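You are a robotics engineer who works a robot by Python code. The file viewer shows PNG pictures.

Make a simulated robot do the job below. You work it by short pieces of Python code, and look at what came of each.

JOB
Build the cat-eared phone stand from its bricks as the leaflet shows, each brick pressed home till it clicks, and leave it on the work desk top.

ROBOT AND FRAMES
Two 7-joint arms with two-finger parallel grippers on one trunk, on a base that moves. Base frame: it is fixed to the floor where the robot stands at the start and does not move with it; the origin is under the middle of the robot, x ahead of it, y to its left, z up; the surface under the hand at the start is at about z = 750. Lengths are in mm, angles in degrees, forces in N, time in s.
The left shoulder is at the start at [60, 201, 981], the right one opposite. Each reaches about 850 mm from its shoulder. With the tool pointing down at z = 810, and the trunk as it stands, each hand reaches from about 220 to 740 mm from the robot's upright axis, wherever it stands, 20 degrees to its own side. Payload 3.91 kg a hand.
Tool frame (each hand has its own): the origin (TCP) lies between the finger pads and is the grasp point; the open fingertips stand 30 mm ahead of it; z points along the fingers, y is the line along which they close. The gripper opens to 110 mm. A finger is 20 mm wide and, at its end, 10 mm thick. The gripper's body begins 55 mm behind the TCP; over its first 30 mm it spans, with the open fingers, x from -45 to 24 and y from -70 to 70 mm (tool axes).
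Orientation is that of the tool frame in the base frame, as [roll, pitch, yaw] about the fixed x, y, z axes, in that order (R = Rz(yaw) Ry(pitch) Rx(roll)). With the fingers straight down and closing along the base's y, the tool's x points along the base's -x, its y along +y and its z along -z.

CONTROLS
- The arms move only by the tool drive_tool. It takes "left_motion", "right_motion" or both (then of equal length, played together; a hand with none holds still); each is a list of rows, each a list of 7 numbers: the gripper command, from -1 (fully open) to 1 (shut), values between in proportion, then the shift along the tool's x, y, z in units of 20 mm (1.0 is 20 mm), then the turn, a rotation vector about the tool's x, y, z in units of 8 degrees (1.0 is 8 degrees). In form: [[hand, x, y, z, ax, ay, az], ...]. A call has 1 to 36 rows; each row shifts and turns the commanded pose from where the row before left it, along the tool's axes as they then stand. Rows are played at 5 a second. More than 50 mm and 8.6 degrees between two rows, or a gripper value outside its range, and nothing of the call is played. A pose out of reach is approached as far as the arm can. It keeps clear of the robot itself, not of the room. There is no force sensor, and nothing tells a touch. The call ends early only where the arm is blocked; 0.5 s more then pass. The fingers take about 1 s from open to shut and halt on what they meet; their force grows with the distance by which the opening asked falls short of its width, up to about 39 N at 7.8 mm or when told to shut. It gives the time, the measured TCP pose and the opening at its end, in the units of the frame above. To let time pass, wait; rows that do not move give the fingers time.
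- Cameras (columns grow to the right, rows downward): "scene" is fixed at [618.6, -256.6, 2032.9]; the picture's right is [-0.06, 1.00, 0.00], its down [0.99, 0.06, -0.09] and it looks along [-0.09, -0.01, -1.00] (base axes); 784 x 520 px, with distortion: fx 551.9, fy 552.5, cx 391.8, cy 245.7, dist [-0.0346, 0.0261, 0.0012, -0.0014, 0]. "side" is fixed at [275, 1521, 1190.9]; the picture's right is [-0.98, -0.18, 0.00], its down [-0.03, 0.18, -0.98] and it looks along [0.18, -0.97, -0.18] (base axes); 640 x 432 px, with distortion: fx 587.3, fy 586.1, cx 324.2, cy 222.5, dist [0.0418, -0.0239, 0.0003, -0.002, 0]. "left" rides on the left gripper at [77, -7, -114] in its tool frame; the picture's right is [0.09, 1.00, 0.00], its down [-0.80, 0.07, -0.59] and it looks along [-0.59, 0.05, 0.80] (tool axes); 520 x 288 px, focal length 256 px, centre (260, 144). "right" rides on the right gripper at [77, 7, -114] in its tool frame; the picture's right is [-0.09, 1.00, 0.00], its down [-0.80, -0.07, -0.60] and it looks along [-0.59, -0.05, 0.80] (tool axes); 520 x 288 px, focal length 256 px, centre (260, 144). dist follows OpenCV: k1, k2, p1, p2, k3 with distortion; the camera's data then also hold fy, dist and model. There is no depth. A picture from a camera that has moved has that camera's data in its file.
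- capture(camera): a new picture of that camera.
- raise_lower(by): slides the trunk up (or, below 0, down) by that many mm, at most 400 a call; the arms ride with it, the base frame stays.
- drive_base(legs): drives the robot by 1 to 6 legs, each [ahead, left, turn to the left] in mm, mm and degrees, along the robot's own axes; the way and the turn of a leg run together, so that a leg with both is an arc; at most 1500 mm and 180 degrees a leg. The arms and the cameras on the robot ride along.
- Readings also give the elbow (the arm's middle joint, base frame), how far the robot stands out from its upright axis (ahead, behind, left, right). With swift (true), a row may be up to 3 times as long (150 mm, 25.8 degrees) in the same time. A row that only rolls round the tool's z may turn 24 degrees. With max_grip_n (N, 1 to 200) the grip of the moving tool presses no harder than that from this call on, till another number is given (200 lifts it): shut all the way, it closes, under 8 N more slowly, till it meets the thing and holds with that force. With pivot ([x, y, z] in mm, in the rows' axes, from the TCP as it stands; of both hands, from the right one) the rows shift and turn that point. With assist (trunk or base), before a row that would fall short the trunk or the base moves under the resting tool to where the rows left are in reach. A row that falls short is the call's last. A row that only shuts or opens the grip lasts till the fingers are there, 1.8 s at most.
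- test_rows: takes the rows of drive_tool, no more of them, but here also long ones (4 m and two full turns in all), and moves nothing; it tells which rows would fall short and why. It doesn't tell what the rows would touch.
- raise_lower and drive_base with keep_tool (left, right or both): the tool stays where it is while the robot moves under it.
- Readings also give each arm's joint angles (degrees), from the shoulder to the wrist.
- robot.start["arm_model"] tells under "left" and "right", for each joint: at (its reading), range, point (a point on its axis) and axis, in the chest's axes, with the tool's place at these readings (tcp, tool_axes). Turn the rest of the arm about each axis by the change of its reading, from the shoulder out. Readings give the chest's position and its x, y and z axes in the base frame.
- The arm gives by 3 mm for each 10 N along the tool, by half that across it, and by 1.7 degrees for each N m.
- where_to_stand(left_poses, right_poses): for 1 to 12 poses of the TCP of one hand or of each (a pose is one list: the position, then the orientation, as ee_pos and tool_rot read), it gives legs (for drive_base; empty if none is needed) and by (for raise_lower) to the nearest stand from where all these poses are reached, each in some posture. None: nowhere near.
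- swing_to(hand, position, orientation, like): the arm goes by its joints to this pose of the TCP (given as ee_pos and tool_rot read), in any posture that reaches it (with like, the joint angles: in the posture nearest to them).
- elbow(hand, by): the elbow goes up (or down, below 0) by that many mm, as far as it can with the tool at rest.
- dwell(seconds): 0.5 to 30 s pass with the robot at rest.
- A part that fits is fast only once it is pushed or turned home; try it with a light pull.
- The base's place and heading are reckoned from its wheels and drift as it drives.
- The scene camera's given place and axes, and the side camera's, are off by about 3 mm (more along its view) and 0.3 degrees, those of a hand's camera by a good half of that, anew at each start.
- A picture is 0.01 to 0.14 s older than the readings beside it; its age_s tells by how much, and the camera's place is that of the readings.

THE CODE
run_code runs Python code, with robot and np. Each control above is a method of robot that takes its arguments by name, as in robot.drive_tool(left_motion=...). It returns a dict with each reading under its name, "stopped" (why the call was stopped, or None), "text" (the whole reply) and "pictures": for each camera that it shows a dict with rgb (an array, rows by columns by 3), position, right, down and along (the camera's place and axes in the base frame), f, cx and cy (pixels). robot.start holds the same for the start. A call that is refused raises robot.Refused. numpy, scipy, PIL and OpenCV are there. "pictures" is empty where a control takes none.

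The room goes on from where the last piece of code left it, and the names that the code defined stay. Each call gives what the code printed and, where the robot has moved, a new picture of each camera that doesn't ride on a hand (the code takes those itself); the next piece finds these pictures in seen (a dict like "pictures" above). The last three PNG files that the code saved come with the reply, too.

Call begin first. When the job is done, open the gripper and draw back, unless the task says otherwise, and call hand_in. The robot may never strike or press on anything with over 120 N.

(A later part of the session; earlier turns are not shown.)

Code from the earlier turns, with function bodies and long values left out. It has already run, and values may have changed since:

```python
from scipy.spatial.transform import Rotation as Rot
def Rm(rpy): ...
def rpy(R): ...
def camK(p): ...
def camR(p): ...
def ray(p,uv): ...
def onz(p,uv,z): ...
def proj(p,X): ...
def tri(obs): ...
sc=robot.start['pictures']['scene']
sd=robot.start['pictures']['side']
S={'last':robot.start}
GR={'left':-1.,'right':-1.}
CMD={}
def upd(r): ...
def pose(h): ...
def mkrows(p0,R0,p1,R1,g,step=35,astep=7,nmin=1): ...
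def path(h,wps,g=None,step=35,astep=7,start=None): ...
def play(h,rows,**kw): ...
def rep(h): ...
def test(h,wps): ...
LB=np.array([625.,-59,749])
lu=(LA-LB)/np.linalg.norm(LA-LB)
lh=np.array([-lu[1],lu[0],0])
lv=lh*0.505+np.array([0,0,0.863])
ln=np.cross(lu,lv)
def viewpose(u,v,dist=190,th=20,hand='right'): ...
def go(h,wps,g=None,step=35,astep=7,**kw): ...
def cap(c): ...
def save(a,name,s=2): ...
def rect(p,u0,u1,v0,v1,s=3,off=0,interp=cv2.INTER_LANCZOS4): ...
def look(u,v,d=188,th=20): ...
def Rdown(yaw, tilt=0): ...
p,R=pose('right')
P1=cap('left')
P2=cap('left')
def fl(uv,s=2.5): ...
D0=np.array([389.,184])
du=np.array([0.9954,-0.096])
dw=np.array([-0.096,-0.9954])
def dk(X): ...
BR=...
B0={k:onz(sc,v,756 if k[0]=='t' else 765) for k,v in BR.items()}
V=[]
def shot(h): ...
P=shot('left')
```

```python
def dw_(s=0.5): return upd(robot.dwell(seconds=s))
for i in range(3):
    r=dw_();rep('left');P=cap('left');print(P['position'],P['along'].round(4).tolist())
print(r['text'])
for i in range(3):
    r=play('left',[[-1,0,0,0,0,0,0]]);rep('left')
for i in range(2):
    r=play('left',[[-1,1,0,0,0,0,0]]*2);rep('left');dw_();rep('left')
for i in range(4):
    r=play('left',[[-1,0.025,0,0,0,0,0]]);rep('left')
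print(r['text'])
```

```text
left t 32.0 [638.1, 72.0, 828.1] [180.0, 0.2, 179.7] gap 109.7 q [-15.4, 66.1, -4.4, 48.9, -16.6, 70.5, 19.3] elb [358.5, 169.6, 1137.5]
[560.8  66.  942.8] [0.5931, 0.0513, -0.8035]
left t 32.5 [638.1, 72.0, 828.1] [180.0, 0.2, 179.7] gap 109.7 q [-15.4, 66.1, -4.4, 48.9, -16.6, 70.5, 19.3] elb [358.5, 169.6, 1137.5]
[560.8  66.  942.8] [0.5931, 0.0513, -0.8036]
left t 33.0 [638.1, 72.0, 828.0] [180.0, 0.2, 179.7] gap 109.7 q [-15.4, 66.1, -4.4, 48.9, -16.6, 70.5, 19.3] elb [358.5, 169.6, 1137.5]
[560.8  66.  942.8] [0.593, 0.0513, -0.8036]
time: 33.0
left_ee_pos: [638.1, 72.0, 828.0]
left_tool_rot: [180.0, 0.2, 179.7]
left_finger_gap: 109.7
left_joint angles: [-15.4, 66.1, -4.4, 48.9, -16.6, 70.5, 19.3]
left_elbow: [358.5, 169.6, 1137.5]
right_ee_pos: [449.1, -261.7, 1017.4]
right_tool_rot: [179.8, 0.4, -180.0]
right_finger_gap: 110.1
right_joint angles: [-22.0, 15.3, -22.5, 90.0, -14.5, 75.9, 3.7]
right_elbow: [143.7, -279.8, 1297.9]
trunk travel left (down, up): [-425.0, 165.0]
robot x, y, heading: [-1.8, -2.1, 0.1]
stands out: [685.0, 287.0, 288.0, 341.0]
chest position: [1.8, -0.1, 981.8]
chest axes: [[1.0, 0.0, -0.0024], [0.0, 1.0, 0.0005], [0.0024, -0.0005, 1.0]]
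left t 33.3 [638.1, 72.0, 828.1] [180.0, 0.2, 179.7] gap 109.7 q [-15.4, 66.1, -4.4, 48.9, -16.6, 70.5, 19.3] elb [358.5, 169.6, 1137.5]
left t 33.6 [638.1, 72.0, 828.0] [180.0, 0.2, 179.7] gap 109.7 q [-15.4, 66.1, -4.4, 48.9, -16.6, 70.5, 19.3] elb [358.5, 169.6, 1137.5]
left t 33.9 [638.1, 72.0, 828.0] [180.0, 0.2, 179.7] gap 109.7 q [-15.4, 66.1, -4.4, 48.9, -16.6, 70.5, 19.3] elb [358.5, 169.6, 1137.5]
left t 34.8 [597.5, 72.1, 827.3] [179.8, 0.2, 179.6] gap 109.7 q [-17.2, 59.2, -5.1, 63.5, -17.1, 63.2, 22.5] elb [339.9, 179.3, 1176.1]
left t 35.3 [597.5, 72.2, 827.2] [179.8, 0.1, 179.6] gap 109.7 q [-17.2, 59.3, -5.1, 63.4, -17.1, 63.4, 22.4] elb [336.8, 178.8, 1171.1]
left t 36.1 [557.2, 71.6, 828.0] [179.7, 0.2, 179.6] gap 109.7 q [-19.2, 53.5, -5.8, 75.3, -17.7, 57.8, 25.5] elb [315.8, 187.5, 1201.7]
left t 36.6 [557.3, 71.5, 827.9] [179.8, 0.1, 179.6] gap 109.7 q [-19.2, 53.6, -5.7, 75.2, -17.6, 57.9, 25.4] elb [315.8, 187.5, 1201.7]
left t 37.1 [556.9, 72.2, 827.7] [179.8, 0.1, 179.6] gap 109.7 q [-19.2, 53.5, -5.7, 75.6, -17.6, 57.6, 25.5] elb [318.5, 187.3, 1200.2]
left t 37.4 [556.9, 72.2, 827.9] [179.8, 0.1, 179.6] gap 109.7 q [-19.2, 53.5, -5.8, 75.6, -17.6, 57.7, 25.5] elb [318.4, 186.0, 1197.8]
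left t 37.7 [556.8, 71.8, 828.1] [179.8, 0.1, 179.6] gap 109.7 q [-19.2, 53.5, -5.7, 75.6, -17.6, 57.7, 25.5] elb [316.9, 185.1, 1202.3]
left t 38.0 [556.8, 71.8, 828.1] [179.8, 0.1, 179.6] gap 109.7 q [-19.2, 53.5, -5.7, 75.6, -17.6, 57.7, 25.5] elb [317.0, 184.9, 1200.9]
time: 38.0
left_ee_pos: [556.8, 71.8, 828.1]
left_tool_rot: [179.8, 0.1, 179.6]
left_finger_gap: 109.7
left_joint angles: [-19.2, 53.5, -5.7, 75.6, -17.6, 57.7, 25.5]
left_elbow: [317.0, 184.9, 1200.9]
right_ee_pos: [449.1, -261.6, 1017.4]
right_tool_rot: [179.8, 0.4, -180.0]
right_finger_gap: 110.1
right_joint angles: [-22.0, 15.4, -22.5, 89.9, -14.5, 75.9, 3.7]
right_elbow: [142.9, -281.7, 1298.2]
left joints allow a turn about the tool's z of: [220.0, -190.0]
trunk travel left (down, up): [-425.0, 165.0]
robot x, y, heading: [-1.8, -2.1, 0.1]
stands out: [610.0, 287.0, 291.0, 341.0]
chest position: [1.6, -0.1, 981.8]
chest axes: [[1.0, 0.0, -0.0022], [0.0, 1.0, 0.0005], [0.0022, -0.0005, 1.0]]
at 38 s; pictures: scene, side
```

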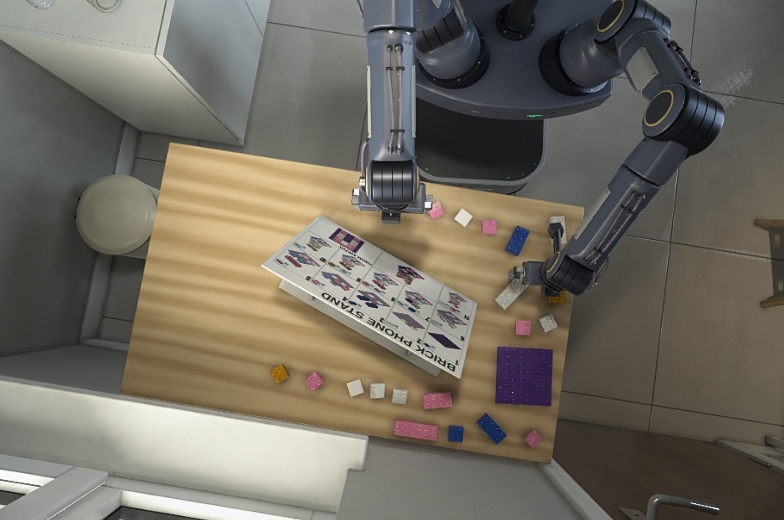

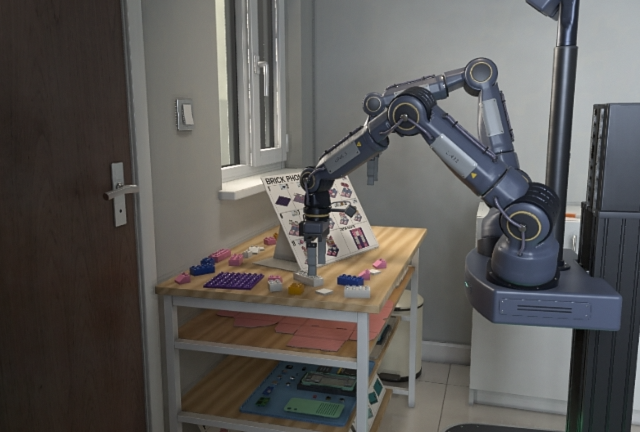

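```python
src=r'''
import numpy as np, cv2
from scipy.spatial.transform import Rotation as Rot
from scipy.ndimage import map_coordinates
from PIL import Image
G=dict(H=19.2,HT=6.4,HP=6.4,SR=4.7,SI=3.0,SH=4.5,CL=0.1,LIP=4.0,FLAT=0.0)
def Rz(a): a=np.radians(a);c,s=np.cos(a),np.sin(a);return np.array([[c,-s,0],[s,c,0],[0,0,1.]])
def T4(R,t): T=np.eye(4);T[:3,:3]=R;T[:3,3]=t;return T
def Txy(x,y,z,yaw): return T4(Rz(yaw),[x,y,z])
def ap(T,X): return np.asarray(X,float)@T[:3,:3].T+T[:3,3]
def prism(prof,hw):
    # profile in (x,z), counter-clockwise, extruded along y
    prof=np.array(prof,float);n=len(prof);pl=[[0,1,0,hw],[0,-1,0,hw]];ed=[]
    for i in range(n):
        a,b=prof[i],prof[(i+1)%n];d=(b-a)/np.linalg.norm(b-a);nn=np.array([d[1],-d[0]])
        pl.append([nn[0],0,nn[1],nn@a])
        ed.append(([a[0],-hw,a[1]],[a[0],hw,a[1]]))
        for s in(-1,1): ed.append(([a[0],s*hw,a[1]],[b[0],s*hw,b[1]]))
    return np.array(pl,float),np.array(ed,float)
def model(kind,g=None,sp=1.5):
    # origin: middle of the underside; x along the length; a slope falls toward +x
    g=g or G;c=g['CL']
    nx,ny,h={'22':(2,2,g['H']),'24':(4,2,g['H']),'26':(6,2,g['H']),'t':(2,2,g['HT']),'s':(2,2,g['H']),'P':(8,8,g['HP'])}[kind]
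    a,b=nx*8-c,ny*8-c
    prof=[(-a,0),(a,0),(a,h),(-a,h)] if kind!='s' else [(-a,0),(a,0),(a,g['LIP']),(g['FLAT'],h),(-a,h)]
    pl,ed=prism(prof,b)
    st=[] if kind=='t' else [((i-(nx-1)/2)*16,(j-(ny-1)/2)*16,h) for i in range(nx if kind!='s' else 1) for j in range(ny)]
    _,ed0=prism([(-nx*8,0),(nx*8,0),(nx*8,6.4 if kind in 'tP' else 19.2),(-nx*8,6.4 if kind in 'tP' else 19.2)] if kind!='s' else [(-16,0),(16,0),(16,4),(0,19.2),(-16,19.2)],ny*8)
    X=[];Tn=[];ty=[]
    for (p,q),(p0,q0) in zip(ed,ed0):
        L=np.linalg.norm(q0-p0);n=max(1,int((L-2)/sp))
        for s in (np.linspace(1.2/L,1-1.2/L,n) if n>1 else [0.5]):
            X.append(p+(q-p)*s);Tn.append((q-p)/np.linalg.norm(q-p));ty.append(1 if (p0[2]==0 and q0[2]==0) else 0)
    for s in st:
        for r,n,t in((g['SR'],12,2),(g['SI'],12,3)):
            for k in range(n):
                an=2*np.pi*(k+.5)/n
                X.append([s[0]+r*np.cos(an),s[1]+r*np.sin(an),s[2]+g['SH']]);Tn.append([-np.sin(an),np.cos(an),0]);ty.append(t)
    return dict(kind=kind,pl=pl,ed=ed,st=np.array(st,float).reshape(-1,3),X=np.array(X),T=np.array(Tn),ty=np.array(ty),h=h)
def hit_convex(pl,X,C,eps=0.06):
    D=C-X;num=(pl[:,3]-eps)[None]-X@pl[:,:3].T;den=D@pl[:,:3].T
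    with np.errstate(divide='ignore',invalid='ignore'): t=num/den
    t0=np.max(np.where(den<-1e-9,t,0),1).clip(0);t1=np.min(np.where(den>1e-9,t,1),1).clip(None,1)
    par=((abs(den)<=1e-9)&(num<0)).any(1)
    return (t0<t1)&~par
def hit_studs(st,X,C,grow=0.5):
    if len(st)==0: return np.zeros(len(X),bool)
    D=C-X;z0=st[0,2];z1=z0+G['SH']-0.15
    with np.errstate(divide='ignore',invalid='ignore'):
        ta=(z0-X[:,2])/D[:,2];tb=(z1-X[:,2])/D[:,2]
    t0=np.minimum(ta,tb).clip(0,1);t1=np.maximum(ta,tb).clip(0,1)
    rel=st[None,:,:2]-X[:,None,:2];d2=D[:,:2]
    t=(rel*d2[:,None]).sum(-1)/((d2**2).sum(-1)[:,None]+1e-9);t=np.clip(t,t0[:,None],t1[:,None])
    dist=np.linalg.norm(rel-t[...,None]*d2[:,None],axis=-1)
    return (dist<G['SR']+grow).any(1)&(t1>t0)
def boxpl(x0,x1,y0,y1,z0,z1): return np.array([[1,0,0,x1],[-1,0,0,-x0],[0,1,0,y1],[0,-1,0,-y0],[0,0,1,z1],[0,0,-1,-z0]],float)
def grip_occl(gap):
    h=gap/2-0.8
    return [boxpl(-11.5,11.5,h,h+14,-55,31.5),boxpl(-11.5,11.5,-h-14,-h,-55,31.5),boxpl(-13,13,h,h+22,-55,12),boxpl(-13,13,-h-22,-h,-55,12),boxpl(-45,25,-80,80,-120,-53.5)]
def pj(Tc,X,f=256.2):
    c=(X-Tc[:3,3])@Tc[:3,:3]
    return np.stack([c[...,0]/c[...,2]*f+259.5,c[...,1]/c[...,2]*f+143.5],-1)
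def prep(P,s=0.6):
    k=('L',s)
    if k not in P: P[k]=cv2.GaussianBlur(np.log(P['rgb'].astype(np.float32)+20),(0,0),s)
    return P[k]
def visible(P,Tc,m,T,occ=()):
    X=ap(T,m['X']);C=Tc[:3,3];v=np.ones(len(X),bool)
    for mm,TT in [(m,T)]+list(occ):
        Ti=np.linalg.inv(TT);x=ap(Ti,X);c=ap(Ti,C)
        v&=~hit_convex(mm['pl'],x,c,0.06 if mm is m and TT is T else mm.get('eps',0.06));v&=~hit_studs(mm['st'],x,c)
    Ti=np.linalg.inv(Tc@np.linalg.inv(P['Tcam']));x=ap(Ti,X);c=ap(Ti,C)
    for pl in grip_occl(P['gap']): v&=~hit_convex(pl,x,c,0)
    uv=pj(Tc,X);v&=(uv[:,0]>3)&(uv[:,0]<516)&(uv[:,1]>3)&(uv[:,1]<284)&(((X-C)@Tc[:3,2])>20)
    return v
def samp(L,uv):
    sh=uv.shape[:-1];u=uv.reshape(-1,2).astype(np.float32);n=len(u);pad=(-n)%1000
    u=np.r_[u,np.zeros((pad,2),np.float32)].reshape(-1,1000,2)
    return cv2.remap(L,u,None,cv2.INTER_CUBIC,borderMode=cv2.BORDER_REPLICATE).reshape(-1,3)[:n].reshape(sh+(3,))
def pn(Tc,X,Tn):
    uv=pj(Tc,X);t=pj(Tc,X+Tn*0.1)-uv;t/=np.linalg.norm(t,axis=-1,keepdims=True)+1e-12
    return uv,np.stack([-t[...,1],t[...,0]],-1)
def search(P,uv,n,w):
    L=prep(P);s=np.arange(-w,w+.01,0.25);t=np.stack([n[:,1],-n[:,0]],-1)
    q=uv[:,None]+s[None,:,None]*n[:,None];g=0
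    for k in(-0.7,0,0.7):
        qq=q+k*t[:,None];g=g+samp(L,qq+0.5*n[:,None])-samp(L,qq-0.5*n[:,None])
    g=np.linalg.norm(g,axis=-1)/3
    pk=np.zeros_like(g,bool);pk[:,1:-1]=(g[:,1:-1]>=g[:,:-2])&(g[:,1:-1]>=g[:,2:])
    sc=g*pk*np.exp(-0.5*(s/(0.7*w))**2);i=sc.argmax(1).clip(1,len(s)-2);r=np.arange(len(i))
    a,b,c=g[r,i-1],g[r,i],g[r,i+1];d=s[i]+0.25*np.clip(0.5*(a-c)/(a-2*b+c-1e-9),-.5,.5)
    return d,np.where(sc.max(1)>0,b,0)
def camT(P): return P['Tt']@P['Tcam']
TW=np.array([1,0.6,0.5,1.0])
def coarse(P,m,T,occ=(),rx=8,ra=10,st=1.0,sa=2.5,Tc=None,sig=1.0):
    Tc=camT(P) if Tc is None else Tc;L=prep(P,sig);best=(-1,T)
    gx=cv2.Sobel(L,cv2.CV_32F,1,0,ksize=1)/2;gy=cv2.Sobel(L,cv2.CV_32F,0,1,ksize=1)/2
    o=np.arange(-rx,rx+.01,st);O=np.array([(a,b,0) for a in o for b in o])
    for a in np.arange(-ra,ra+.01,sa):
        T2=T@Txy(0,0,0,a);v=visible(P,Tc,m,T2,occ);idx=np.where(v)[0]
        if len(idx)<10: continue
        if len(idx)>400: idx=idx[np.linspace(0,len(idx)-1,400).astype(int)]
        X=ap(T2,m['X'][idx]);_,n=pn(Tc,X,m['T'][idx]@T2[:3,:3].T)
        Ow=O@T[:3,:3].T;uv=pj(Tc,X[None]+Ow[:,None])
        g=np.linalg.norm(samp(gx,uv)*n[None,:,:1]+samp(gy,uv)*n[None,:,1:],axis=-1)
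        w=TW[m['ty'][idx]];s=(np.sqrt(g)*w).sum(1)/w.sum();k=s.argmax()
        if s[k]>best[0]: T3=T2.copy();T3[:3,3]+=Ow[k];best=(s[k],T3)
    return best[1],best[0]
def dT(x): return T4(Rot.from_rotvec(np.radians(x[3:6])).as_matrix(),x[:3])
def matches(P,Tc,m,T,occ,w,types=None):
    v=visible(P,Tc,m,T,occ)
    if types is not None: v&=np.isin(m['ty'],types)
    idx=np.where(v)[0]
    if len(idx)==0: return idx,np.zeros((0,2)),np.zeros((0,2)),np.zeros(0)
    uv,n=pn(Tc,ap(T,m['X'][idx]),m['T'][idx]@T[:3,:3].T);d,g=search(P,uv,n,w)
    wt=np.clip(g/0.15,0,1)*(g>0.03)*TW[m['ty'][idx]]
    return idx,uv+n*d[:,None],n,wt
def fit(views,parts,T,dof=(0,1,5),occ=(),ws=(3,2,1.5,1.2,1.2),prior=None,types=None):
    # parts: list of (model, local pose) that move with T; views: list of pictures
    dof=list(dof);T=T.copy();T0=T.copy()
    for w in ws:
        M=[]
        for P in views:
            Tc=P.get('Tc',None);Tc=camT(P) if Tc is None else Tc
            W=[(m,T@l) for m,l in parts]
            for k,(m,l) in enumerate(parts):
                idx,q,n,wt=matches(P,Tc,m,W[k][1],W[:k]+W[k+1:]+list(occ),w,types)
                if len(idx): M.append((Tc,ap(l,m['X'][idx]),q,n,wt))
        wt=np.concatenate([a[4] for a in M])
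        def res(TT): return np.concatenate([((pj(Tc,ap(TT,X))-q)*n).sum(1) for Tc,X,q,n,_ in M])
        for it in range(4):
            r=res(T);J=np.stack([(res(T@dT(np.eye(6)[k]*0.01))-r)/0.01 for k in dof],1)
            ww=wt/(1+(r/(0.3*w))**2);A=J.T@(J*ww[:,None])+1e-6*np.eye(len(dof));b=-J.T@(r*ww)
            if prior is not None:
                E=np.linalg.inv(T0)@T;e=np.r_[E[:3,3],np.degrees(Rot.from_matrix(E[:3,:3]).as_rotvec())][dof];pw=1/np.array(prior,float)**2
                A=A+np.diag(pw);b=b-pw*e
            x=np.zeros(6);x[dof]=np.linalg.solve(A,b);T=T@dT(x)
    r=res(T);good=(abs(r)<0.6)&(wt>0)
    return T,dict(n=len(r),inl=round(float(good.mean()),2),rms=round(float(np.sqrt((r**2*ww).sum()/ww.sum())),2),sd=np.round(np.sqrt(np.diag(np.linalg.inv(A))),2))
def overlay(P,objs,s=6,pad=14,box=None,Tc=None,both=True,cols=None):
    Tc=(P['Tc'] if 'Tc' in P else camT(P)) if Tc is None else Tc;pts=[]
    for k,(m,T) in enumerate(objs):
        v=visible(P,Tc,m,T,objs[:k]+objs[k+1:]);pts.append(pj(Tc,ap(T,m['X'][v])))
    al=np.concatenate(pts)
    if box is None: box=[max(0,int(al[:,0].min()-pad)),max(0,int(al[:,1].min()-pad)),min(520,int(al[:,0].max()+pad)),min(288,int(al[:,1].max()+pad))]
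    x0,y0,x1,y1=box;im=cv2.resize(P['rgb'][y0:y1,x0:x1],None,fx=s,fy=s,interpolation=cv2.INTER_CUBIC)
    im=(255*(im/255.)**0.75).astype(np.uint8);o=im.copy()
    for k,p in enumerate(pts):
        for u,v in p: cv2.circle(o,(int(((u-x0+.5)*s-.5)*16),int(((v-y0+.5)*s-.5)*16)),20,(cols[k] if cols else (0,255,0)),-1,cv2.LINE_AA,4)
    return np.concatenate([im,o],1) if both else o
def tile(ims,name,W=1560):
    rows=[];cur=[];w=0
    for a in ims:
        if cur and w+a.shape[1]>W: rows.append(cur);cur=[];w=0
        cur.append(a);w+=a.shape[1]+4
    rows.append(cur);H=sum(max(a.shape[0] for a in r)+4 for r in rows);WW=max(sum(a.shape[1]+4 for a in r) for r in rows)
    o=np.zeros((H,WW,3),np.uint8);y=0
    for r in rows:
        x=0
        for a in r: o[y:y+a.shape[0],x:x+a.shape[1]]=a;x+=a.shape[1]+4
        y+=max(a.shape[0] for a in r)+4
    Image.fromarray(o).save(name)
def xyz(T): return np.r_[T[:3,3],np.degrees(np.arctan2(T[1,0],T[0,0]))]
'''
open('vis.py','w').write(src);exec(src)
def orth(R):
    U,_,Vt=np.linalg.svd(R);return U@Vt
def camraw(P): return T4(orth(camR(P).T),P['position'])
P=robot.start
NOM={}
for h in ['left','right']:
    Pc=cap(h);dw_();p,R=pose(h)
    NOM[h]=np.linalg.inv(T4(R,p))@camraw(Pc);print(NOM[h].round(4).tolist())
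TCAM={h:NOM[h].copy() for h in NOM}
def fin(P,h,gap):
    P['hand']=h;P['Tt']=camraw(P)@np.linalg.inv(NOM[h]);P['Tcam']=TCAM[h];P['gap']=gap;return P
def shot(h): return fin(cap(h),h,S['last'][h+'_finger_gap'])
for P in V: fin(P,'left',109.7)
MD={k:model(k) for k in ['22','24','26','t','s','P']}
KIND={k:('s' if k[1]=='s' else 't' if k[0]=='t' else '22' if k[0]=='o' else k[1:3]) for k in BR}
ims=[]
for k,vi,yaw in [('b24a',0,-24),('w26',1,-42),('t2',1,40),('o1',2,0),('w22',2,30),('ps3',2,-90)]:
    m=MD[KIND[k]];T=Txy(B0[k][0],B0[k][1],750,yaw)
    T,s=coarse(V[vi],m,T,rx=10,ra=15)
    T,i=fit([V[vi]],[(m,np.eye(4))],T,dof=(0,1,2,5));print(k,xyz(T),s,i)
    ims.append(overlay(V[vi],[(m,T)],s=5,both=False))
tile(ims,'a.png')
```

```text
[[0.0895, -0.8008, -0.5922, 77.05], [0.996, 0.0733, 0.0514, -6.8365], [0.0022, -0.5944, 0.8042, -115.4592], [0.0, 0.0, 0.0, 1.0]]
[[-0.086, -0.8022, -0.5908, 75.6988], [0.9963, -0.0694, -0.0507, 6.6015], [-0.0003, -0.5929, 0.8052, -115.0089], [0.0, 0.0, 0.0, 1.0]]
b24a [473.06  31.37 749.56 -23.05] 0.48890311388422686 {'n': 408, 'inl': 0.94, 'rms': 0.19, 'sd': array([0.12, 0.09, 0.39, 0.16])}
w26 [589.51  26.74 749.81 -42.54] 0.4542415108927958 {'n': 533, 'inl': 0.92, 'rms': 0.2, 'sd': array([0.17, 0.12, 0.36, 0.12])}
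t2 [529.06 117.54 749.55  56.43] 0.618054646500133 {'n': 103, 'inl': 1.0, 'rms': 0.1, 'sd': array([0.36, 0.1 , 0.89, 0.47])}
o1 [599.54 130.45 746.52  -4.71] 0.45837737618396823 {'n': 237, 'inl': 0.87, 'rms': 0.26, 'sd': array([0.13, 0.27, 0.72, 0.33])}
w22 [660.22 109.14 750.75  27.5 ] 0.4890159545384355 {'n': 213, 'inl': 0.97, 'rms': 0.19, 'sd': array([0.51, 0.1 , 0.83, 0.45])}
ps3 [674.17  52.38 750.98 -89.31] 0.41709790917853556 {'n': 194, 'inl': 0.77, 'rms': 0.3, 'sd': array([0.12, 0.86, 1.36, 0.51])}
at 39 s; pictures: scene, side, a.png
```

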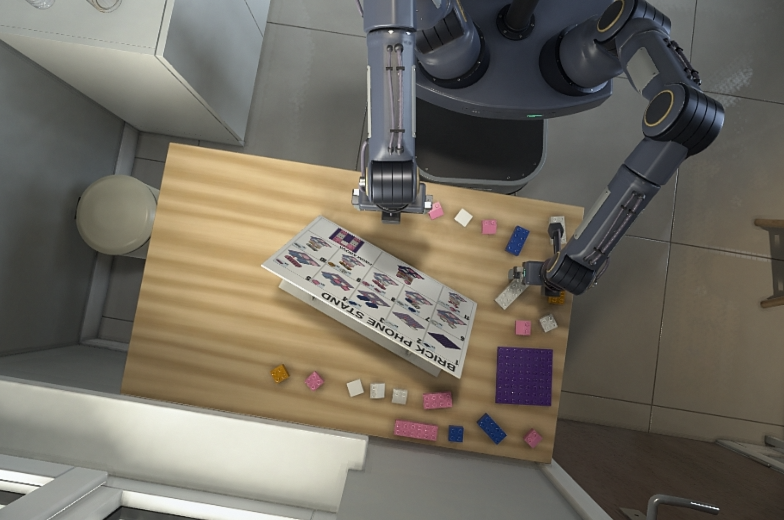

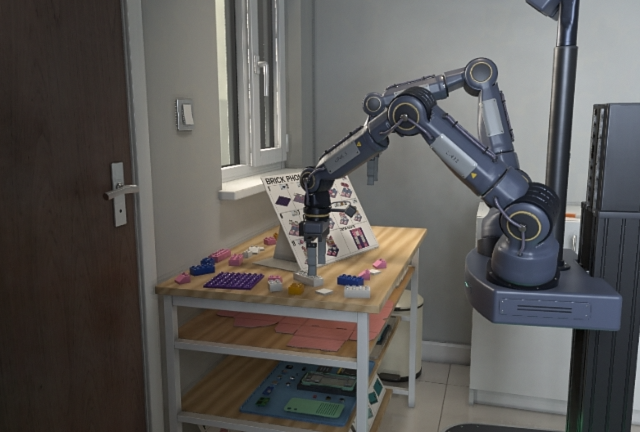

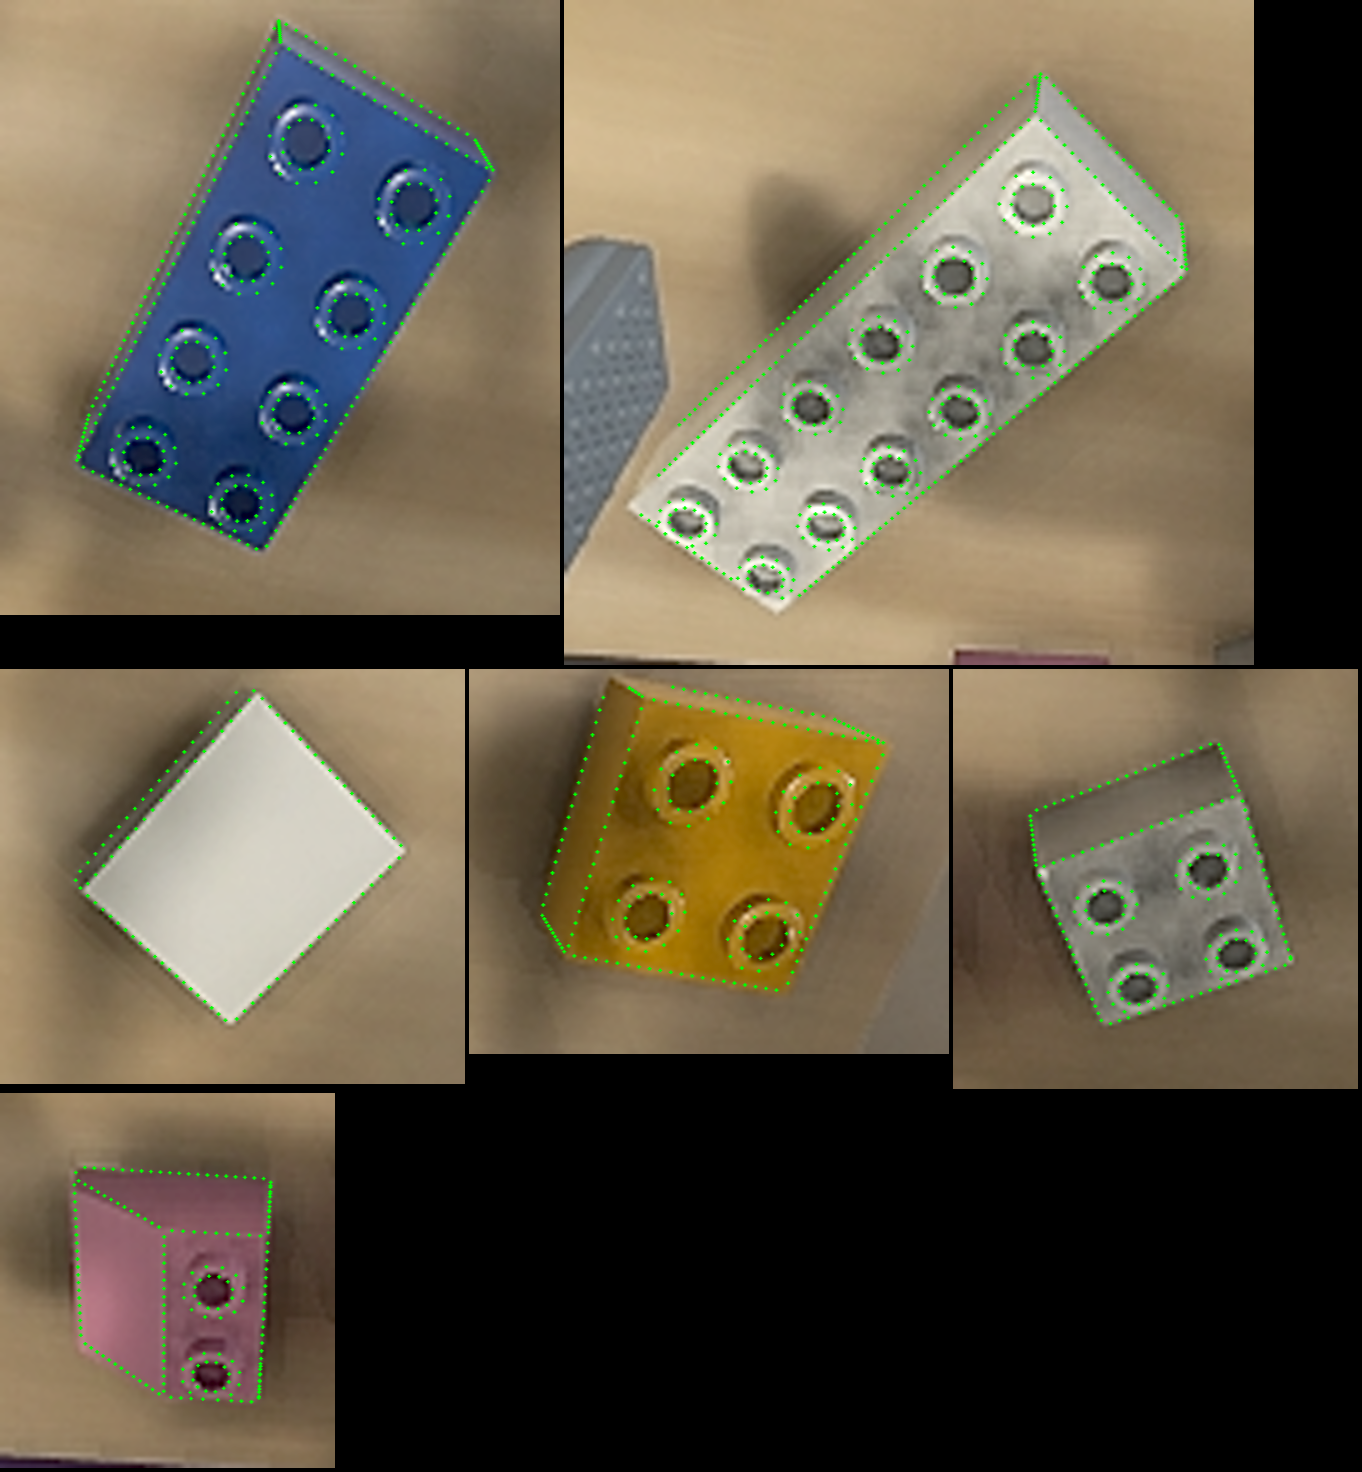

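```python
CAL=[]
def logshot(h,tag,tgt=None):
    dw_();P=shot(h);P['rd']=T4(pose(h)[1],pose(h)[0]);P['tag']=tag;P['tgt']=tgt;P['q']=S['last'][h+'_joint angles'];return P
poses=[([520,70,840],0,0),([520,70,880],0,0),([500,60,830],-45,0),([500,50,830],-90,0),([510,60,870],-90,0),([510,70,830],-135,0),([510,70,830],-60,0),([520,70,850],0,25),([520,70,830],45,0),([520,70,830],90,0),([520,80,880],90,0),([500,70,830],135,0),([520,70,830],60,0),([500,40,825],0,0)]
for p,yaw,tl in poses:
    go('left',[(p,Rdown(yaw,tl))]);P=logshot('left','cal',T4(Rdown(yaw,tl),p));CAL.append(P)
    E=np.linalg.inv(P['rd'])@camraw(P);print(p,yaw,P['rd'][:3,3]-p,E[:3,3],np.degrees(Rot.from_matrix(E[:3,:3]@NOM['left'][:3,:3].T).as_rotvec()))
for d in [(0,0,0)]*2+[(0.5,0,0)]*4+[(-1,0,0)]*3+[(0,0.5,0)]*4+[(0,-1,0)]*3+[(0,0,1)]*3:
    play('left',[[-1]+[x/20 for x in d]+[0,0,0]]);P=logshot('left',d);CAL.append(P)
```

```text
[520, 70, 840] 0 [-0.7  0.1  1.1] [  77.13   -7.12 -112.83] [-0.05  0.25  0.09]
[520, 70, 880] 0 [ 1.5 -1.9 -1.5] [  78.63   -6.53 -115.28] [-0.13  0.13  0.05]
[500, 60, 830] -45 [-0.5  0.5 -0.2] [  77.67   -7.29 -114.26] [-0.21  0.01  0.02]
[500, 50, 830] -90 [-0.2 -0.1  0.8] [  78.26   -7.61 -114.26] [-0.23  0.15 -0.11]
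[510, 60, 870] -90 [ 0.   0.7 -0.6] [  77.4    -7.4  -115.29] [-0.09  0.01  0.19]
[510, 70, 830] -135 [-0.5 -0.6 -1. ] [  77.73   -8.61 -116.51] [-0.13  0.    0.04]
[510, 70, 830] -60 [ 0.3 -0.7  1.9] [  78.52   -5.56 -112.42] [ 0.06 -0.    0.11]
[520, 70, 850] 0 [ 0.   0.4 -0.1] [  78.24   -6.18 -114.01] [-0.07 -0.03  0.05]
[520, 70, 830] 45 [-0.8  1.5  0. ] [  76.46   -6.55 -113.69] [-0.15  0.09  0.04]
[520, 70, 830] 90 [1.9 0.1 0.6] [  76.99   -5.64 -113.78] [-0.19 -0.13  0.04]
[520, 80, 880] 90 [-3.  -0.8  0.2] [  77.18   -8.74 -113.88] [-0.14 -0.07  0.05]
[500, 70, 830] 135 [ 2.1 -1.6 -0.4] [  76.     -8.72 -113.16] [-0.28 -0.08 -0.01]
[520, 70, 830] 60 [ 0.3  1.2 -1. ] [  76.51   -6.75 -114.73] [-0.09  0.05  0.17]
[500, 40, 825] 0 [-0.7  1.9 -0.5] [  76.91   -6.97 -115.29] [ 0.02 -0.02  0.01]
at 88 s; pictures: scene, side
```

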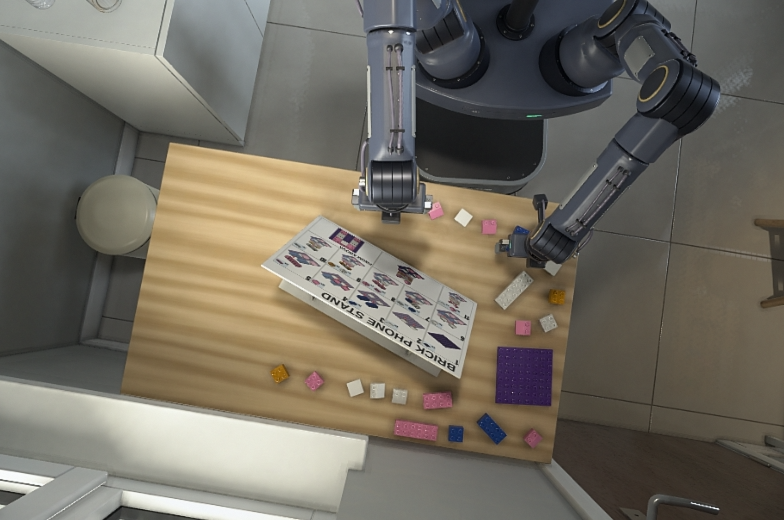

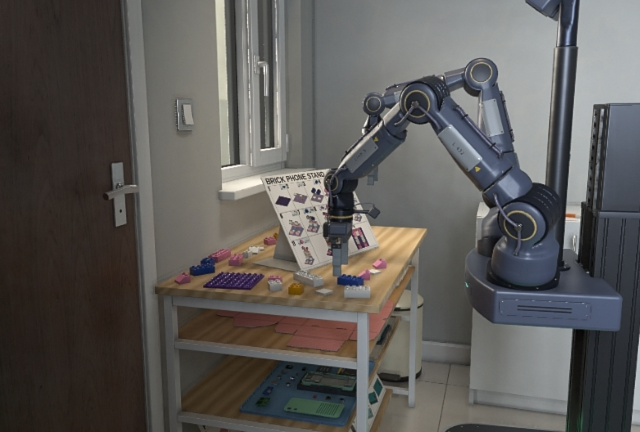

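```python
from scipy.optimize import least_squares
import time
G['LIP']=6.4;G['SI']=2.8
MD={k:model(k) for k in MD}
NOM['left']=T4(NOM['left'][:3,:3]@np.eye(3),[77,-7,-114])
Rn=Rot.from_rotvec(np.radians([-0.12,0.02,0.05])).as_matrix()@NOM['left'][:3,:3];NOM['left'][:3,:3]=Rn;print(Rn.round(4).tolist())
TCAM['left']=NOM['left'].copy()
ALL=V+CAL
for P in ALL: fin(P,'left',109.7);P.pop('Tc',None)
OB={'b24a':Txy(473.06,31.37,750,-23.05),'w26':Txy(589.5,26.7,750,-42.5),'t2':Txy(529,117.5,750,56.4),'o1':Txy(599,129,750,-4.7),'w22':Txy(660.2,109.1,750,27.5),'ps3':Txy(674.2,52.4,750,-89.3)}
for k,yaw in [('w24',5),('ps2',0),('t1',40)]:
    best=None
    for P in CAL[:14]:
        m=MD[KIND[k]];T=Txy(B0[k][0]-4,B0[k][1]+6,750,yaw)
        if visible(P,camT(P),m,T).mean()<0.55: continue
        T,s=coarse(P,m,T,rx=6,ra=20)
        if best is None or s>best[0]: best=(s,T,P)
    if best:
        T,i=fit([best[2]],[(MD[KIND[k]],np.eye(4))],best[1]);OB[k]=T;print(k,xyz(T),best[0],i)
keys=list(OB)
def bundle(ALL,OB,w,gk):
    M=[]
    for vi,P in enumerate(ALL):
        Tc=P.setdefault('Tc',camT(P))
        for oi,k in enumerate(keys):
            m=MD[KIND[k]];idx,q,n,wt=matches(P,Tc,m,OB[k],[],w)
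            if len(idx)>20: M.append((vi,oi,idx,q,n,wt))
    nv,no=len(ALL),len(keys);N=6*nv+3*no+len(gk)+1
    dX={kk:[(model(kk,{**G,g:G[g]+0.01})['X']-MD[kk]['X'])/0.01 for g in gk] for kk in set(KIND[k] for k in keys)}
    A=np.zeros((N,N));b=np.zeros(N);rr=[]
    for vi,oi,idx,q,n,wt in M:
        Tc=ALL[vi]['Tc'];T=OB[keys[oi]];kk=KIND[keys[oi]];X=MD[kk]['X'][idx]
        f=lambda Tc,T,X,ff=256.2:((pj(Tc,ap(T,X),ff)-q)*n).sum(1)
        r=f(Tc,T,X);J=[(f(Tc@dT(np.eye(6)[j]*.01),T,X)-r)/.01 for j in range(6)]+[(f(Tc,T@dT(np.eye(6)[j]*.01),X)-r)/.01 for j in(0,1,5)]+[(f(Tc,T,X+d[idx]*.01)-r)/.01 for d in dX[kk]]+[f(Tc,T,X,257.2)-r]
        J=np.stack(J,1);ww=wt/(1+(r/(.3*w))**2)
        ii=list(range(6*vi,6*vi+6))+list(range(6*nv+3*oi,6*nv+3*oi+3))+list(range(N-len(gk)-1,N))
        A[np.ix_(ii,ii)]+=J.T@(J*ww[:,None]);b[ii]-=J.T@(r*ww);rr.append(r)
    for vi,P in enumerate(ALL):
        E=np.linalg.inv(camT(P))@P['Tc'];e=np.r_[E[:3,3],np.degrees(Rot.from_matrix(E[:3,:3]).as_rotvec())];pw=1/np.array([4,4,4,1,1,1.])**2
        ii=np.arange(6*vi,6*vi+6);A[ii,ii]+=pw;b[ii]-=pw*e
    A+=np.eye(N)*1e-3
    xf=np.linalg.solve(A,b);A[-1,-1]+=1e9;x=np.linalg.solve(A,b)
    for vi,P in enumerate(ALL): P['Tc']=P['Tc']@dT(x[6*vi:6*vi+6])
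    for oi,k in enumerate(keys): d=x[6*nv+3*oi:6*nv+3*oi+3];OB[k]=OB[k]@Txy(d[0],d[1],0,d[2])
    for j,g in enumerate(gk): G[g]+=x[6*nv+3*no+j]
    for k in MD: MD[k]=model(k)
    rr=np.concatenate(rr);print(w,len(rr),np.median(abs(rr)).round(3),'df',xf[-1].round(2),{g:round(G[g],2) for g in gk})
t=time.time()
for w in [5,4,3,2.5,2,1.5]: bundle(ALL,OB,w,[])
for w in [1.5,1.5,1.2,1.2,1.2]: bundle(ALL,OB,w,['H','HT','SR','SI','SH','CL','LIP'])
print(time.time()-t)
for P in CAL:
    E=np.linalg.inv(P['Tt'])@P['Tc']@np.linalg.inv(NOM['left']);E2=np.linalg.inv(P['rd'])@P['Tc']@np.linalg.inv(NOM['left'])
    print(P['tag'],'img tcp',(P['Tc']@np.linalg.inv(NOM['left']))[:3,3],'vs cam',E[:3,3],np.degrees(Rot.from_matrix(E[:3,:3]).as_rotvec()),'vs rd',E2[:3,3],np.degrees(Rot.from_matrix(E2[:3,:3]).as_rotvec()))
```

```text
[[0.0886, -0.8011, -0.5919], [0.9961, 0.0713, 0.0526], [0.0001, -0.5942, 0.8043]]
w24 [444.31 125.65 750.     6.25] 0.46798390386598104 {'n': 312, 'inl': 0.94, 'rms': 0.2, 'sd': array([0.07, 0.08, 0.24])}
ps2 [446.82 -34.79 750.     5.65] 0.437673069372755 {'n': 198, 'inl': 0.74, 'rms': 0.29, 'sd': array([0.12, 0.08, 0.44])}
5 34737 1.15 df -1.99 {}
4 34433 0.503 df -1.38 {}
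3 34418 0.262 df -1.0 {}
2.5 34470 0.201 df -0.75 {}
2 34518 0.177 df -0.52 {}
1.5 34557 0.172 df -0.41 {}
1.5 34561 0.17 df -0.13 {'H': np.float64(18.9), 'HT': np.float64(6.16), 'SR': np.float64(4.62), 'SI': np.float64(2.88), 'SH': np.float64(4.28), 'CL': np.float64(0.22), 'LIP': np.float64(6.89)}
1.5 34635 0.137 df -0.13 {'H': np.float64(18.85), 'HT': np.float64(6.12), 'SR': np.float64(4.59), 'SI': np.float64(2.91), 'SH': np.float64(4.23), 'CL': np.float64(0.24), 'LIP': np.float64(6.97)}
1.2 34649 0.137 df -0.11 {'H': np.float64(18.85), 'HT': np.float64(6.12), 'SR': np.float64(4.58), 'SI': np.float64(2.91), 'SH': np.float64(4.21), 'CL': np.float64(0.25), 'LIP': np.float64(6.99)}
1.2 34654 0.136 df -0.11 {'H': np.float64(18.84), 'HT': np.float64(6.11), 'SR': np.float64(4.57), 'SI': np.float64(2.91), 'SH': np.float64(4.21), 'CL': np.float64(0.25), 'LIP': np.float64(7.0)}
1.2 34661 0.135 df -0.11 {'H': np.float64(18.84), 'HT': np.float64(6.11), 'SR': np.float64(4.57), 'SI': np.float64(2.91), 'SH': np.float64(4.21), 'CL': np.float64(0.25), 'LIP': np.float64(7.0)}
31.072653770446777
cal img tcp [518.64  70.26 839.67] vs cam [ 0.09  0.48 -0.06] [-0.06 -0.03  0.02] vs rd [0.67 0.17 1.42] [0.   0.2  0.05]
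cal img tcp [520.07  68.24 878.  ] vs cam [-0.41 -0.35  1.65] [-0.14 -0.01  0.02] vs rd [1.43 0.15 0.51] [-0.15  0.1   0.02]
cal img tcp [498.07  60.   828.97] vs cam [ 0.   -1.29  1.12] [-0.1  -0.11 -0.  ] vs rd [ 0.66 -1.36  0.84] [-0.18 -0.12 -0.03]
cal img tcp [499.    50.07 830.  ] vs cam [-1.37 -0.63  0.89] [ 0.06 -0.15  0.08] vs rd [ 0.16 -0.8   0.79] [-0.05 -0.02 -0.08]
cal img tcp [509.52  60.41 869.23] vs cam [-0.66  0.16  1.46] [-0.04 -0.03  0.06] vs rd [-0.29 -0.48  0.17] [-0.01 -0.04  0.19]
cal img tcp [507.97  68.74 829.41] vs cam [-2.25  0.95  2.12] [-0.04 -0.05  0.01] vs rd [-1.55 -0.63 -0.4 ] [-0.04 -0.06 -0.01]
cal img tcp [509.94  69.82 830.18] vs cam [-0.83 -1.05  0.16] [-0.04 -0.07 -0.06] vs rd [ 0.63 -0.06  1.72] [ 0.14 -0.09  0.  ]
cal img tcp [520.1   71.58 849.64] vs cam [-1.13  0.46  0.34] [-0.1  -0.01 -0.  ] vs rd [0.01 1.18 0.27] [-0.04 -0.06 -0.  ]
cal img tcp [519.34  72.02 828.85] vs cam [-0.05 -0.26  0.76] [-0.06  0.22 -0.03] vs rd [-0.46  0.27  1.15] [-0.09  0.29 -0.04]
cal img tcp [519.77  70.58 829.02] vs cam [-0.17  0.62  1.56] [-0.15  0.19 -0.11] vs rd [-0.48  2.13  1.58] [-0.22  0.05 -0.11]
cal img tcp [517.19  80.67 878.64] vs cam [-1.47  1.51  1.57] [-0.2   0.14 -0.1 ] vs rd [-1.47 -0.19  1.56] [-0.22  0.05 -0.1 ]
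cal img tcp [500.29  69.59 828.38] vs cam [-0.93  1.77  0.54] [-0.09  0.03  0.08] vs rd [-2.12  0.44  1.22] [-0.25 -0.07  0.02]
cal img tcp [519.91  72.52 828.55] vs cam [-0.49  0.97  1.14] [-0.08  0.22 -0.11] vs rd [-0.94  1.    0.45] [-0.06  0.25  0.01]
cal img tcp [499.45  41.52 823.87] vs cam [ 0.01 -0.18  1.95] [0.05 0.08 0.09] vs rd [-0.15 -0.38  0.63] [0.19 0.04 0.05]
(0, 0, 0) img tcp [499.45  41.56 823.86] vs cam [ 0.01 -0.27  1.96] [0.06 0.07 0.1 ] vs rd [-0.15 -0.44  0.64] [0.2  0.03 0.04]
(0, 0, 0) img tcp [499.47  41.55 823.86] vs cam [-0.01 -0.18  1.96] [0.06 0.09 0.09] vs rd [-0.17 -0.45  0.64] [0.2  0.05 0.04]
(0.5, 0, 0) img tcp [499.34  40.95 824.19] vs cam [-0.07 -0.26  2.04] [0.03 0.1  0.07] vs rd [-0.24 -0.45  0.71] [0.17 0.05 0.02]
(0.5, 0, 0) img tcp [497.94  40.73 823.86] vs cam [0.45 0.4  1.65] [ 0.12  0.11 -0.01] vs rd [-0.05  0.34  1.44] [0.18 0.01 0.04]
(0.5, 0, 0) img tcp [497.96  40.77 823.77] vs cam [0.41 0.46 1.73] [ 0.1   0.1  -0.01] vs rd [-0.07  0.38  1.53] [0.17 0.01 0.05]
(0.5, 0, 0) img tcp [497.72  41.26 824.12] vs cam [0.46 0.43 1.68] [ 0.1   0.09 -0.  ] vs rd [-0.02  0.36  1.48] [ 0.17 -0.    0.05]
(-1, 0, 0) img tcp [498.31  41.37 823.69] vs cam [-0.47 -0.06  1.87] [-0.04  0.06 -0.02] vs rd [-1.51 -0.04 -0.39] [ 0.17 -0.01  0.04]
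(-1, 0, 0) img tcp [499.17  40.88 823.99] vs cam [ 0.01 -0.74  2.15] [ 0.07  0.08 -0.02] vs rd [0.02 0.48 0.41] [0.18 0.04 0.04]
(-1, 0, 0) img tcp [500.9   40.98 824.68] vs cam [0.67 0.41 1.24] [ 0.04  0.08 -0.05] vs rd [-0.3  -0.32 -0.88] [0.18 0.05 0.02]
(0, 0.5, 0) img tcp [500.62  41.47 823.91] vs cam [-0.5   0.04  1.35] [ 0.11 -0.04 -0.07] vs rd [-0.22 -0.03  0.89] [0.18 0.05 0.04]
(0, 0.5, 0) img tcp [500.63  41.43 823.96] vs cam [-0.39 -0.    1.31] [ 0.1  -0.04 -0.07] vs rd [-0.23 -0.07  0.84] [0.17 0.05 0.04]
(0, 0.5, 0) img tcp [500.18  42.27 823.64] vs cam [-0.25 -0.08  1.27] [0.1  0.06 0.02] vs rd [ 0.12 -0.23  0.96] [0.17 0.04 0.05]
(0, 0.5, 0) img tcp [500.99  42.78 823.88] vs cam [-0.03  0.24  0.42] [ 0.1  -0.03 -0.01] vs rd [ 1.    1.39 -0.09] [0.13 0.03 0.02]
(0, -1, 0) img tcp [500.69  41.72 823.56] vs cam [ 0.15 -0.52  1.15] [ 0.15  0.05 -0.08] vs rd [ 0.21 -0.47  1.74] [0.17 0.04 0.04]
(0, -1, 0) img tcp [500.57  41.2  823.92] vs cam [ 0.19 -0.27  1.44] [0.13 0.04 0.06] vs rd [0.83 1.4  0.88] [0.18 0.05 0.03]
(0, -1, 0) img tcp [500.41  40.72 824.24] vs cam [ 0.15 -0.27  1.43] [0.16 0.04 0.07] vs rd [0.09 0.42 1.16] [0.21 0.05 0.04]
(0, 0, 1) img tcp [500.    40.6  822.74] vs cam [0.99 1.34 2.07] [ 0.09  0.13 -0.04] vs rd [-0.01  0.5   0.76] [0.17 0.04 0.04]
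(0, 0, 1) img tcp [500.19  40.21 821.34] vs cam [-0.94 -0.07  1.21] [0.08 0.01 0.02] vs rd [-0.39  0.71  0.76] [0.19 0.03 0.05]
(0, 0, 1) img tcp [499.96  40.69 820.57] vs cam [-0.7  -0.29  1.7 ] [ 0.14  0.01 -0.06] vs rd [-0.36  0.8   0.83] [0.17 0.03 0.01]
at 88 s; pictures: none, as the robot has not moved
```

```python
# hand-eye fit
use=CAL[:14]+CAL[17:33:3]
def he(x):
    out=[]
    for P in use:
        Tt=dT(x[6:12])@T4(np.eye(3),[-520,-70,-750])@P['Tc']@np.linalg.inv(dT(x[:6])@NOM['left']);Tt=T4(np.eye(3),[520,70,750])@Tt
        for Rf,ws in((P['rd'],.05),(P['Tt'],.08)):
            E=np.linalg.inv(Rf)@Tt;out+=list(E[:3,3]/.6)+list(np.degrees(Rot.from_matrix(E[:3,:3]).as_rotvec())/ws)
    return np.r_[out,x[:3]/1.5]
s=least_squares(he,np.zeros(12));print(s.x,np.sqrt(np.diag(np.linalg.inv(s.jac.T@s.jac))),np.std(s.fun))
TCAM['left']=dT(s.x[:6])@NOM['left'];ZT=750+s.x[8];print('ZT',ZT)
Wc=T4(np.eye(3),[520,70,750])@dT(s.x[6:12])@T4(np.eye(3),[-520,-70,-750])
OBW={k:Txy(*(Wc@T)[:2,3],ZT,xyz(Wc@T)[3]) for k,T in OB.items()}
for k in OBW: print(k,xyz(OBW[k]),OBW[k][:2,3]-B0[k][:2])
src2=r'''
def rdT(h): p,R=pose(h);return T4(R,p)
def sync(h): CMD[h]=rdT(h);NS[h]=1
def blend(h):
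    NS[h]+=1;E=np.linalg.inv(CMD[h])@rdT(h);g=max(1/NS[h],0.1)
    rv=Rot.from_matrix(E[:3,:3]).as_rotvec()
    if np.linalg.norm(E[:3,3])>5 or np.degrees(np.linalg.norm(rv))>1.2: print('OFF TARGET',E[:3,3],np.degrees(rv));return
    CMD[h]=CMD[h]@T4(Rot.from_rotvec(rv*g).as_matrix(),E[:3,3]*g)
def run(h,rows,free=True,**kw):
    for i in range(0,len(rows),36):
        rr=rows[i:i+36];r=upd(robot.drive_tool(**{h+'_motion':rr},**kw));GR[h]=rr[-1][0]
        for a in rr: CMD[h]=CMD[h]@dT(np.r_[np.array(a[1:4])*20,np.array(a[4:7])*8])
        if r['stopped'] or 'short' in r['text']:
            print('STOPPED',r['stopped'],r['text'][:600]);sync(h);raise RuntimeError('stopped')
    if free: blend(h)
    return r
def mv(h,Ts,g=None,step=35,astep=7,free=True,**kw):
    if isinstance(Ts,np.ndarray): Ts=[Ts]
    rows=path(h,[(T[:3,3],T[:3,:3]) for T in Ts],g,step,astep,start=(CMD[h][:3,3],CMD[h][:3,:3]))
    return run(h,rows,free,**kw)
def tst(h,Ts):
    if isinstance(Ts,np.ndarray): Ts=[Ts]
    rows=path(h,[(T[:3,3],T[:3,:3]) for T in Ts],None,200,40,start=(CMD[h][:3,3],CMD[h][:3,:3]))
    return robot.test_rows(**{h+'_motion':rows})['text']
def gv(gap): return float(np.clip(1-2*gap/110,-1,1))
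def grip(h,g,n=1,**kw): return run(h,[[g,0,0,0,0,0,0]]*n,False,**kw)
def TD(p,yaw,tilt=0): return T4(Rdown(yaw,tilt),p)
def up(T,dz,dx=0,dy=0): T=T.copy();T[:3,3]+=[dx,dy,dz];return T
def wp(u,w,z): return np.r_[D0+u*du+w*dw,z]
def fk(h,r=None):
    r=r or S['last'];am=robot.start['arm_model'][h];T=np.eye(4);pts=[]
    C=T4(np.array(r['chest axes']).T,r['chest position'])
    for q,q0,p,a in zip(r[h+'_joint angles'],am['at'],am['point'],am['axis']):
        p=np.array(p);a=np.array(a)/np.linalg.norm(a);R=Rot.from_rotvec(a*np.radians(q-q0)).as_matrix();T=T@T4(R,p-R@p);pts.append(ap(C@T,p))
    return pts[1],pts[3],pts[5]
def boxpts(x0,x1,y0,y1,z0,z1,s=12):
    g=[np.linspace(a,b,max(2,int((b-a)/s)+2)) for a,b in((x0,x1),(y0,y1),(z0,z1))]
    return np.stack(np.meshgrid(*g),-1).reshape(-1,3)
TOOLP=np.r_[boxpts(-25,25,-72,72,-105,-55),boxpts(-46,0,-22,22,-105,-55),boxpts(25,110,-30,18,-145,-100),boxpts(-11,11,-45,45,-55,0)]
def boxd(X,T,lo,hi):
    x=ap(np.linalg.inv(T),X);return np.linalg.norm(np.maximum(0,np.maximum(np.array(lo)-x,x-np.array(hi))),axis=1)
def obst():
    TL=T4(orth(np.c_[lu,lv,ln]),LB+SH0);TK=T4(np.c_[du[[0,1]].tolist()+[0],(-dw).tolist()+[0],[0,0,1]],np.r_[D0,0]+SH0)
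    TS=T4(orth(np.c_[lu,lh,[0,0,1]]),LB+SH0)
    return {'leaf':(TL,[-6,0,-8],[423,305,2]),'strut':(TS,[35,0,0],[385,110,170]),'sill':(TK,[548,-1500,912],[700,-412,946]),'wall':(TK,[603,-1500,0],[700,1500,2000]),'handle':(TK,[548,90,995],[620,240,1040])}
def clear(h,Tt=None,arm=None):
    Tt=rdT(h) if Tt is None else Tt;sh,el,wr=fk(h) if arm is None else arm;ln_=lambda a,b:np.linspace(a,b,25)
    parts={'upper':(ln_(sh,el),58),'fore':(ln_(el,wr),44),'wrist':(ln_(wr,ap(Tt,[0,0,-105])),44),'tool':(ap(Tt,TOOLP),0)}
    o={}
    for k,(T,lo,hi) in obst().items():
        d={n:boxd(ap(ODO,X),T,lo,hi).min()-r for n,(X,r) in parts.items()};n=min(d,key=d.get)
        if d[n]<110: o[k]=(n,int(d[n]))
    return o
def armfor(h,Tt,sh,sw=0):
    wr=ap(Tt,[0,0,-205]);d=np.linalg.norm(wr-sh);a=(wr-sh)/d;c=(338**2+d*d-312**2)/(2*d)
    if c>338 or d>650: return None
    n=np.array([0,0,1.])-a*a[2];n/=np.linalg.norm(n);n=Rot.from_rotvec(a*np.radians(sw)).apply(n)
    return sh,sh+a*c+n*np.sqrt(338**2-c*c),wr
'''
NS={};ODO=np.eye(4);SH0=np.array([-4.,6,0]);exec(src2)
sync('left');sync('right')
print(fk('left'),S['last']['left_elbow'])
mv('left',[TD([500,60,1000],0),TD([400,400,1030],45),TD([170,560,1030],90)]);rep('left')
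mv('right',[TD([380,-240,1030],0)]);rep('right')
r=upd(robot.raise_lower(by=160));print(r['text']);sync('left');sync('right')
```

```text
[-0.8   0.18  1.42 -0.07 -0.    0.26  0.96  0.13 -0.39  0.13 -0.06 -0.26] [0.11 0.11 0.84 0.01 0.01 0.1  0.12 0.12 0.84 0.01 0.01 0.1 ] 1.2253344647046234
ZT 749.6095970733577
b24a [475.03  31.92 749.61 -23.11] [-3.01  6.51]
w26 [590.    26.99 749.61 -42.85] [-3.55  3.98]
t2 [530.08 117.62 749.61  56.17] [-2.66  6.28]
o1 [599.69 128.21 749.61  -4.85] [-1.81  5.57]
w22 [660.61 107.94 749.61  27.22] [-3.5   3.87]
ps3 [674.2   51.4  749.61 -89.62] [-2.23  4.33]
w24 [445.46 125.66 749.61   5.98] [-3.72  8.01]
ps2 [445.7  -34.84 749.61   5.52] [-6.    5.94]
(array([ 60.61, 200.9 , 979.7 ]), array([ 291.23,  165.51, 1224.23]), array([ 498.72,   41.14, 1027.22])) [287.9, 164.9, 1225.1]
left t 94.4 [170.5, 559.5, 1030.0] [-179.6, 0.0, -89.9] gap 109.7 q [10.1, -10.7, -46.5, 91.9, -18.4, 78.5, 33.7] elb [-4.3, 304.5, 1295.2]
right t 95.5 [378.6, -238.7, 1031.4] [-180.0, -0.1, -179.9] gap 110.1 q [-28.0, 4.0, -19.9, 101.7, -18.9, 78.0, 12.6] elb [81.9, -306.8, 1299.0]
time: 98.0
left_ee_pos: [170.7, 559.8, 1188.4]
left_tool_rot: [-179.6, -0.1, -89.9]
left_finger_gap: 109.7
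left_joint angles: [8.7, -10.8, -47.6, 91.9, -18.7, 78.6, 33.9]
left_elbow: [-2.0, 306.8, 1453.0]
right_ee_pos: [380.9, -237.7, 1191.4]
right_tool_rot: [179.9, -0.2, -179.9]
right_finger_gap: 110.1
right_joint angles: [-29.3, 4.2, -21.4, 101.5, -18.6, 78.1, 12.4]
right_elbow: [80.5, -307.9, 1460.8]
trunk travel left (down, up): [-585.0, 5.0]
robot x, y, heading: [-1.8, -2.1, 0.1]
stands out: [426.0, 287.0, 612.0, 371.0]
chest position: [1.0, 1.2, 1140.1]
chest axes: [[1.0, 0.0, -0.0007], [0.0, 1.0, -0.0005], [0.0007, 0.0005, 1.0]]
at 98 s; pictures: scene, side
```

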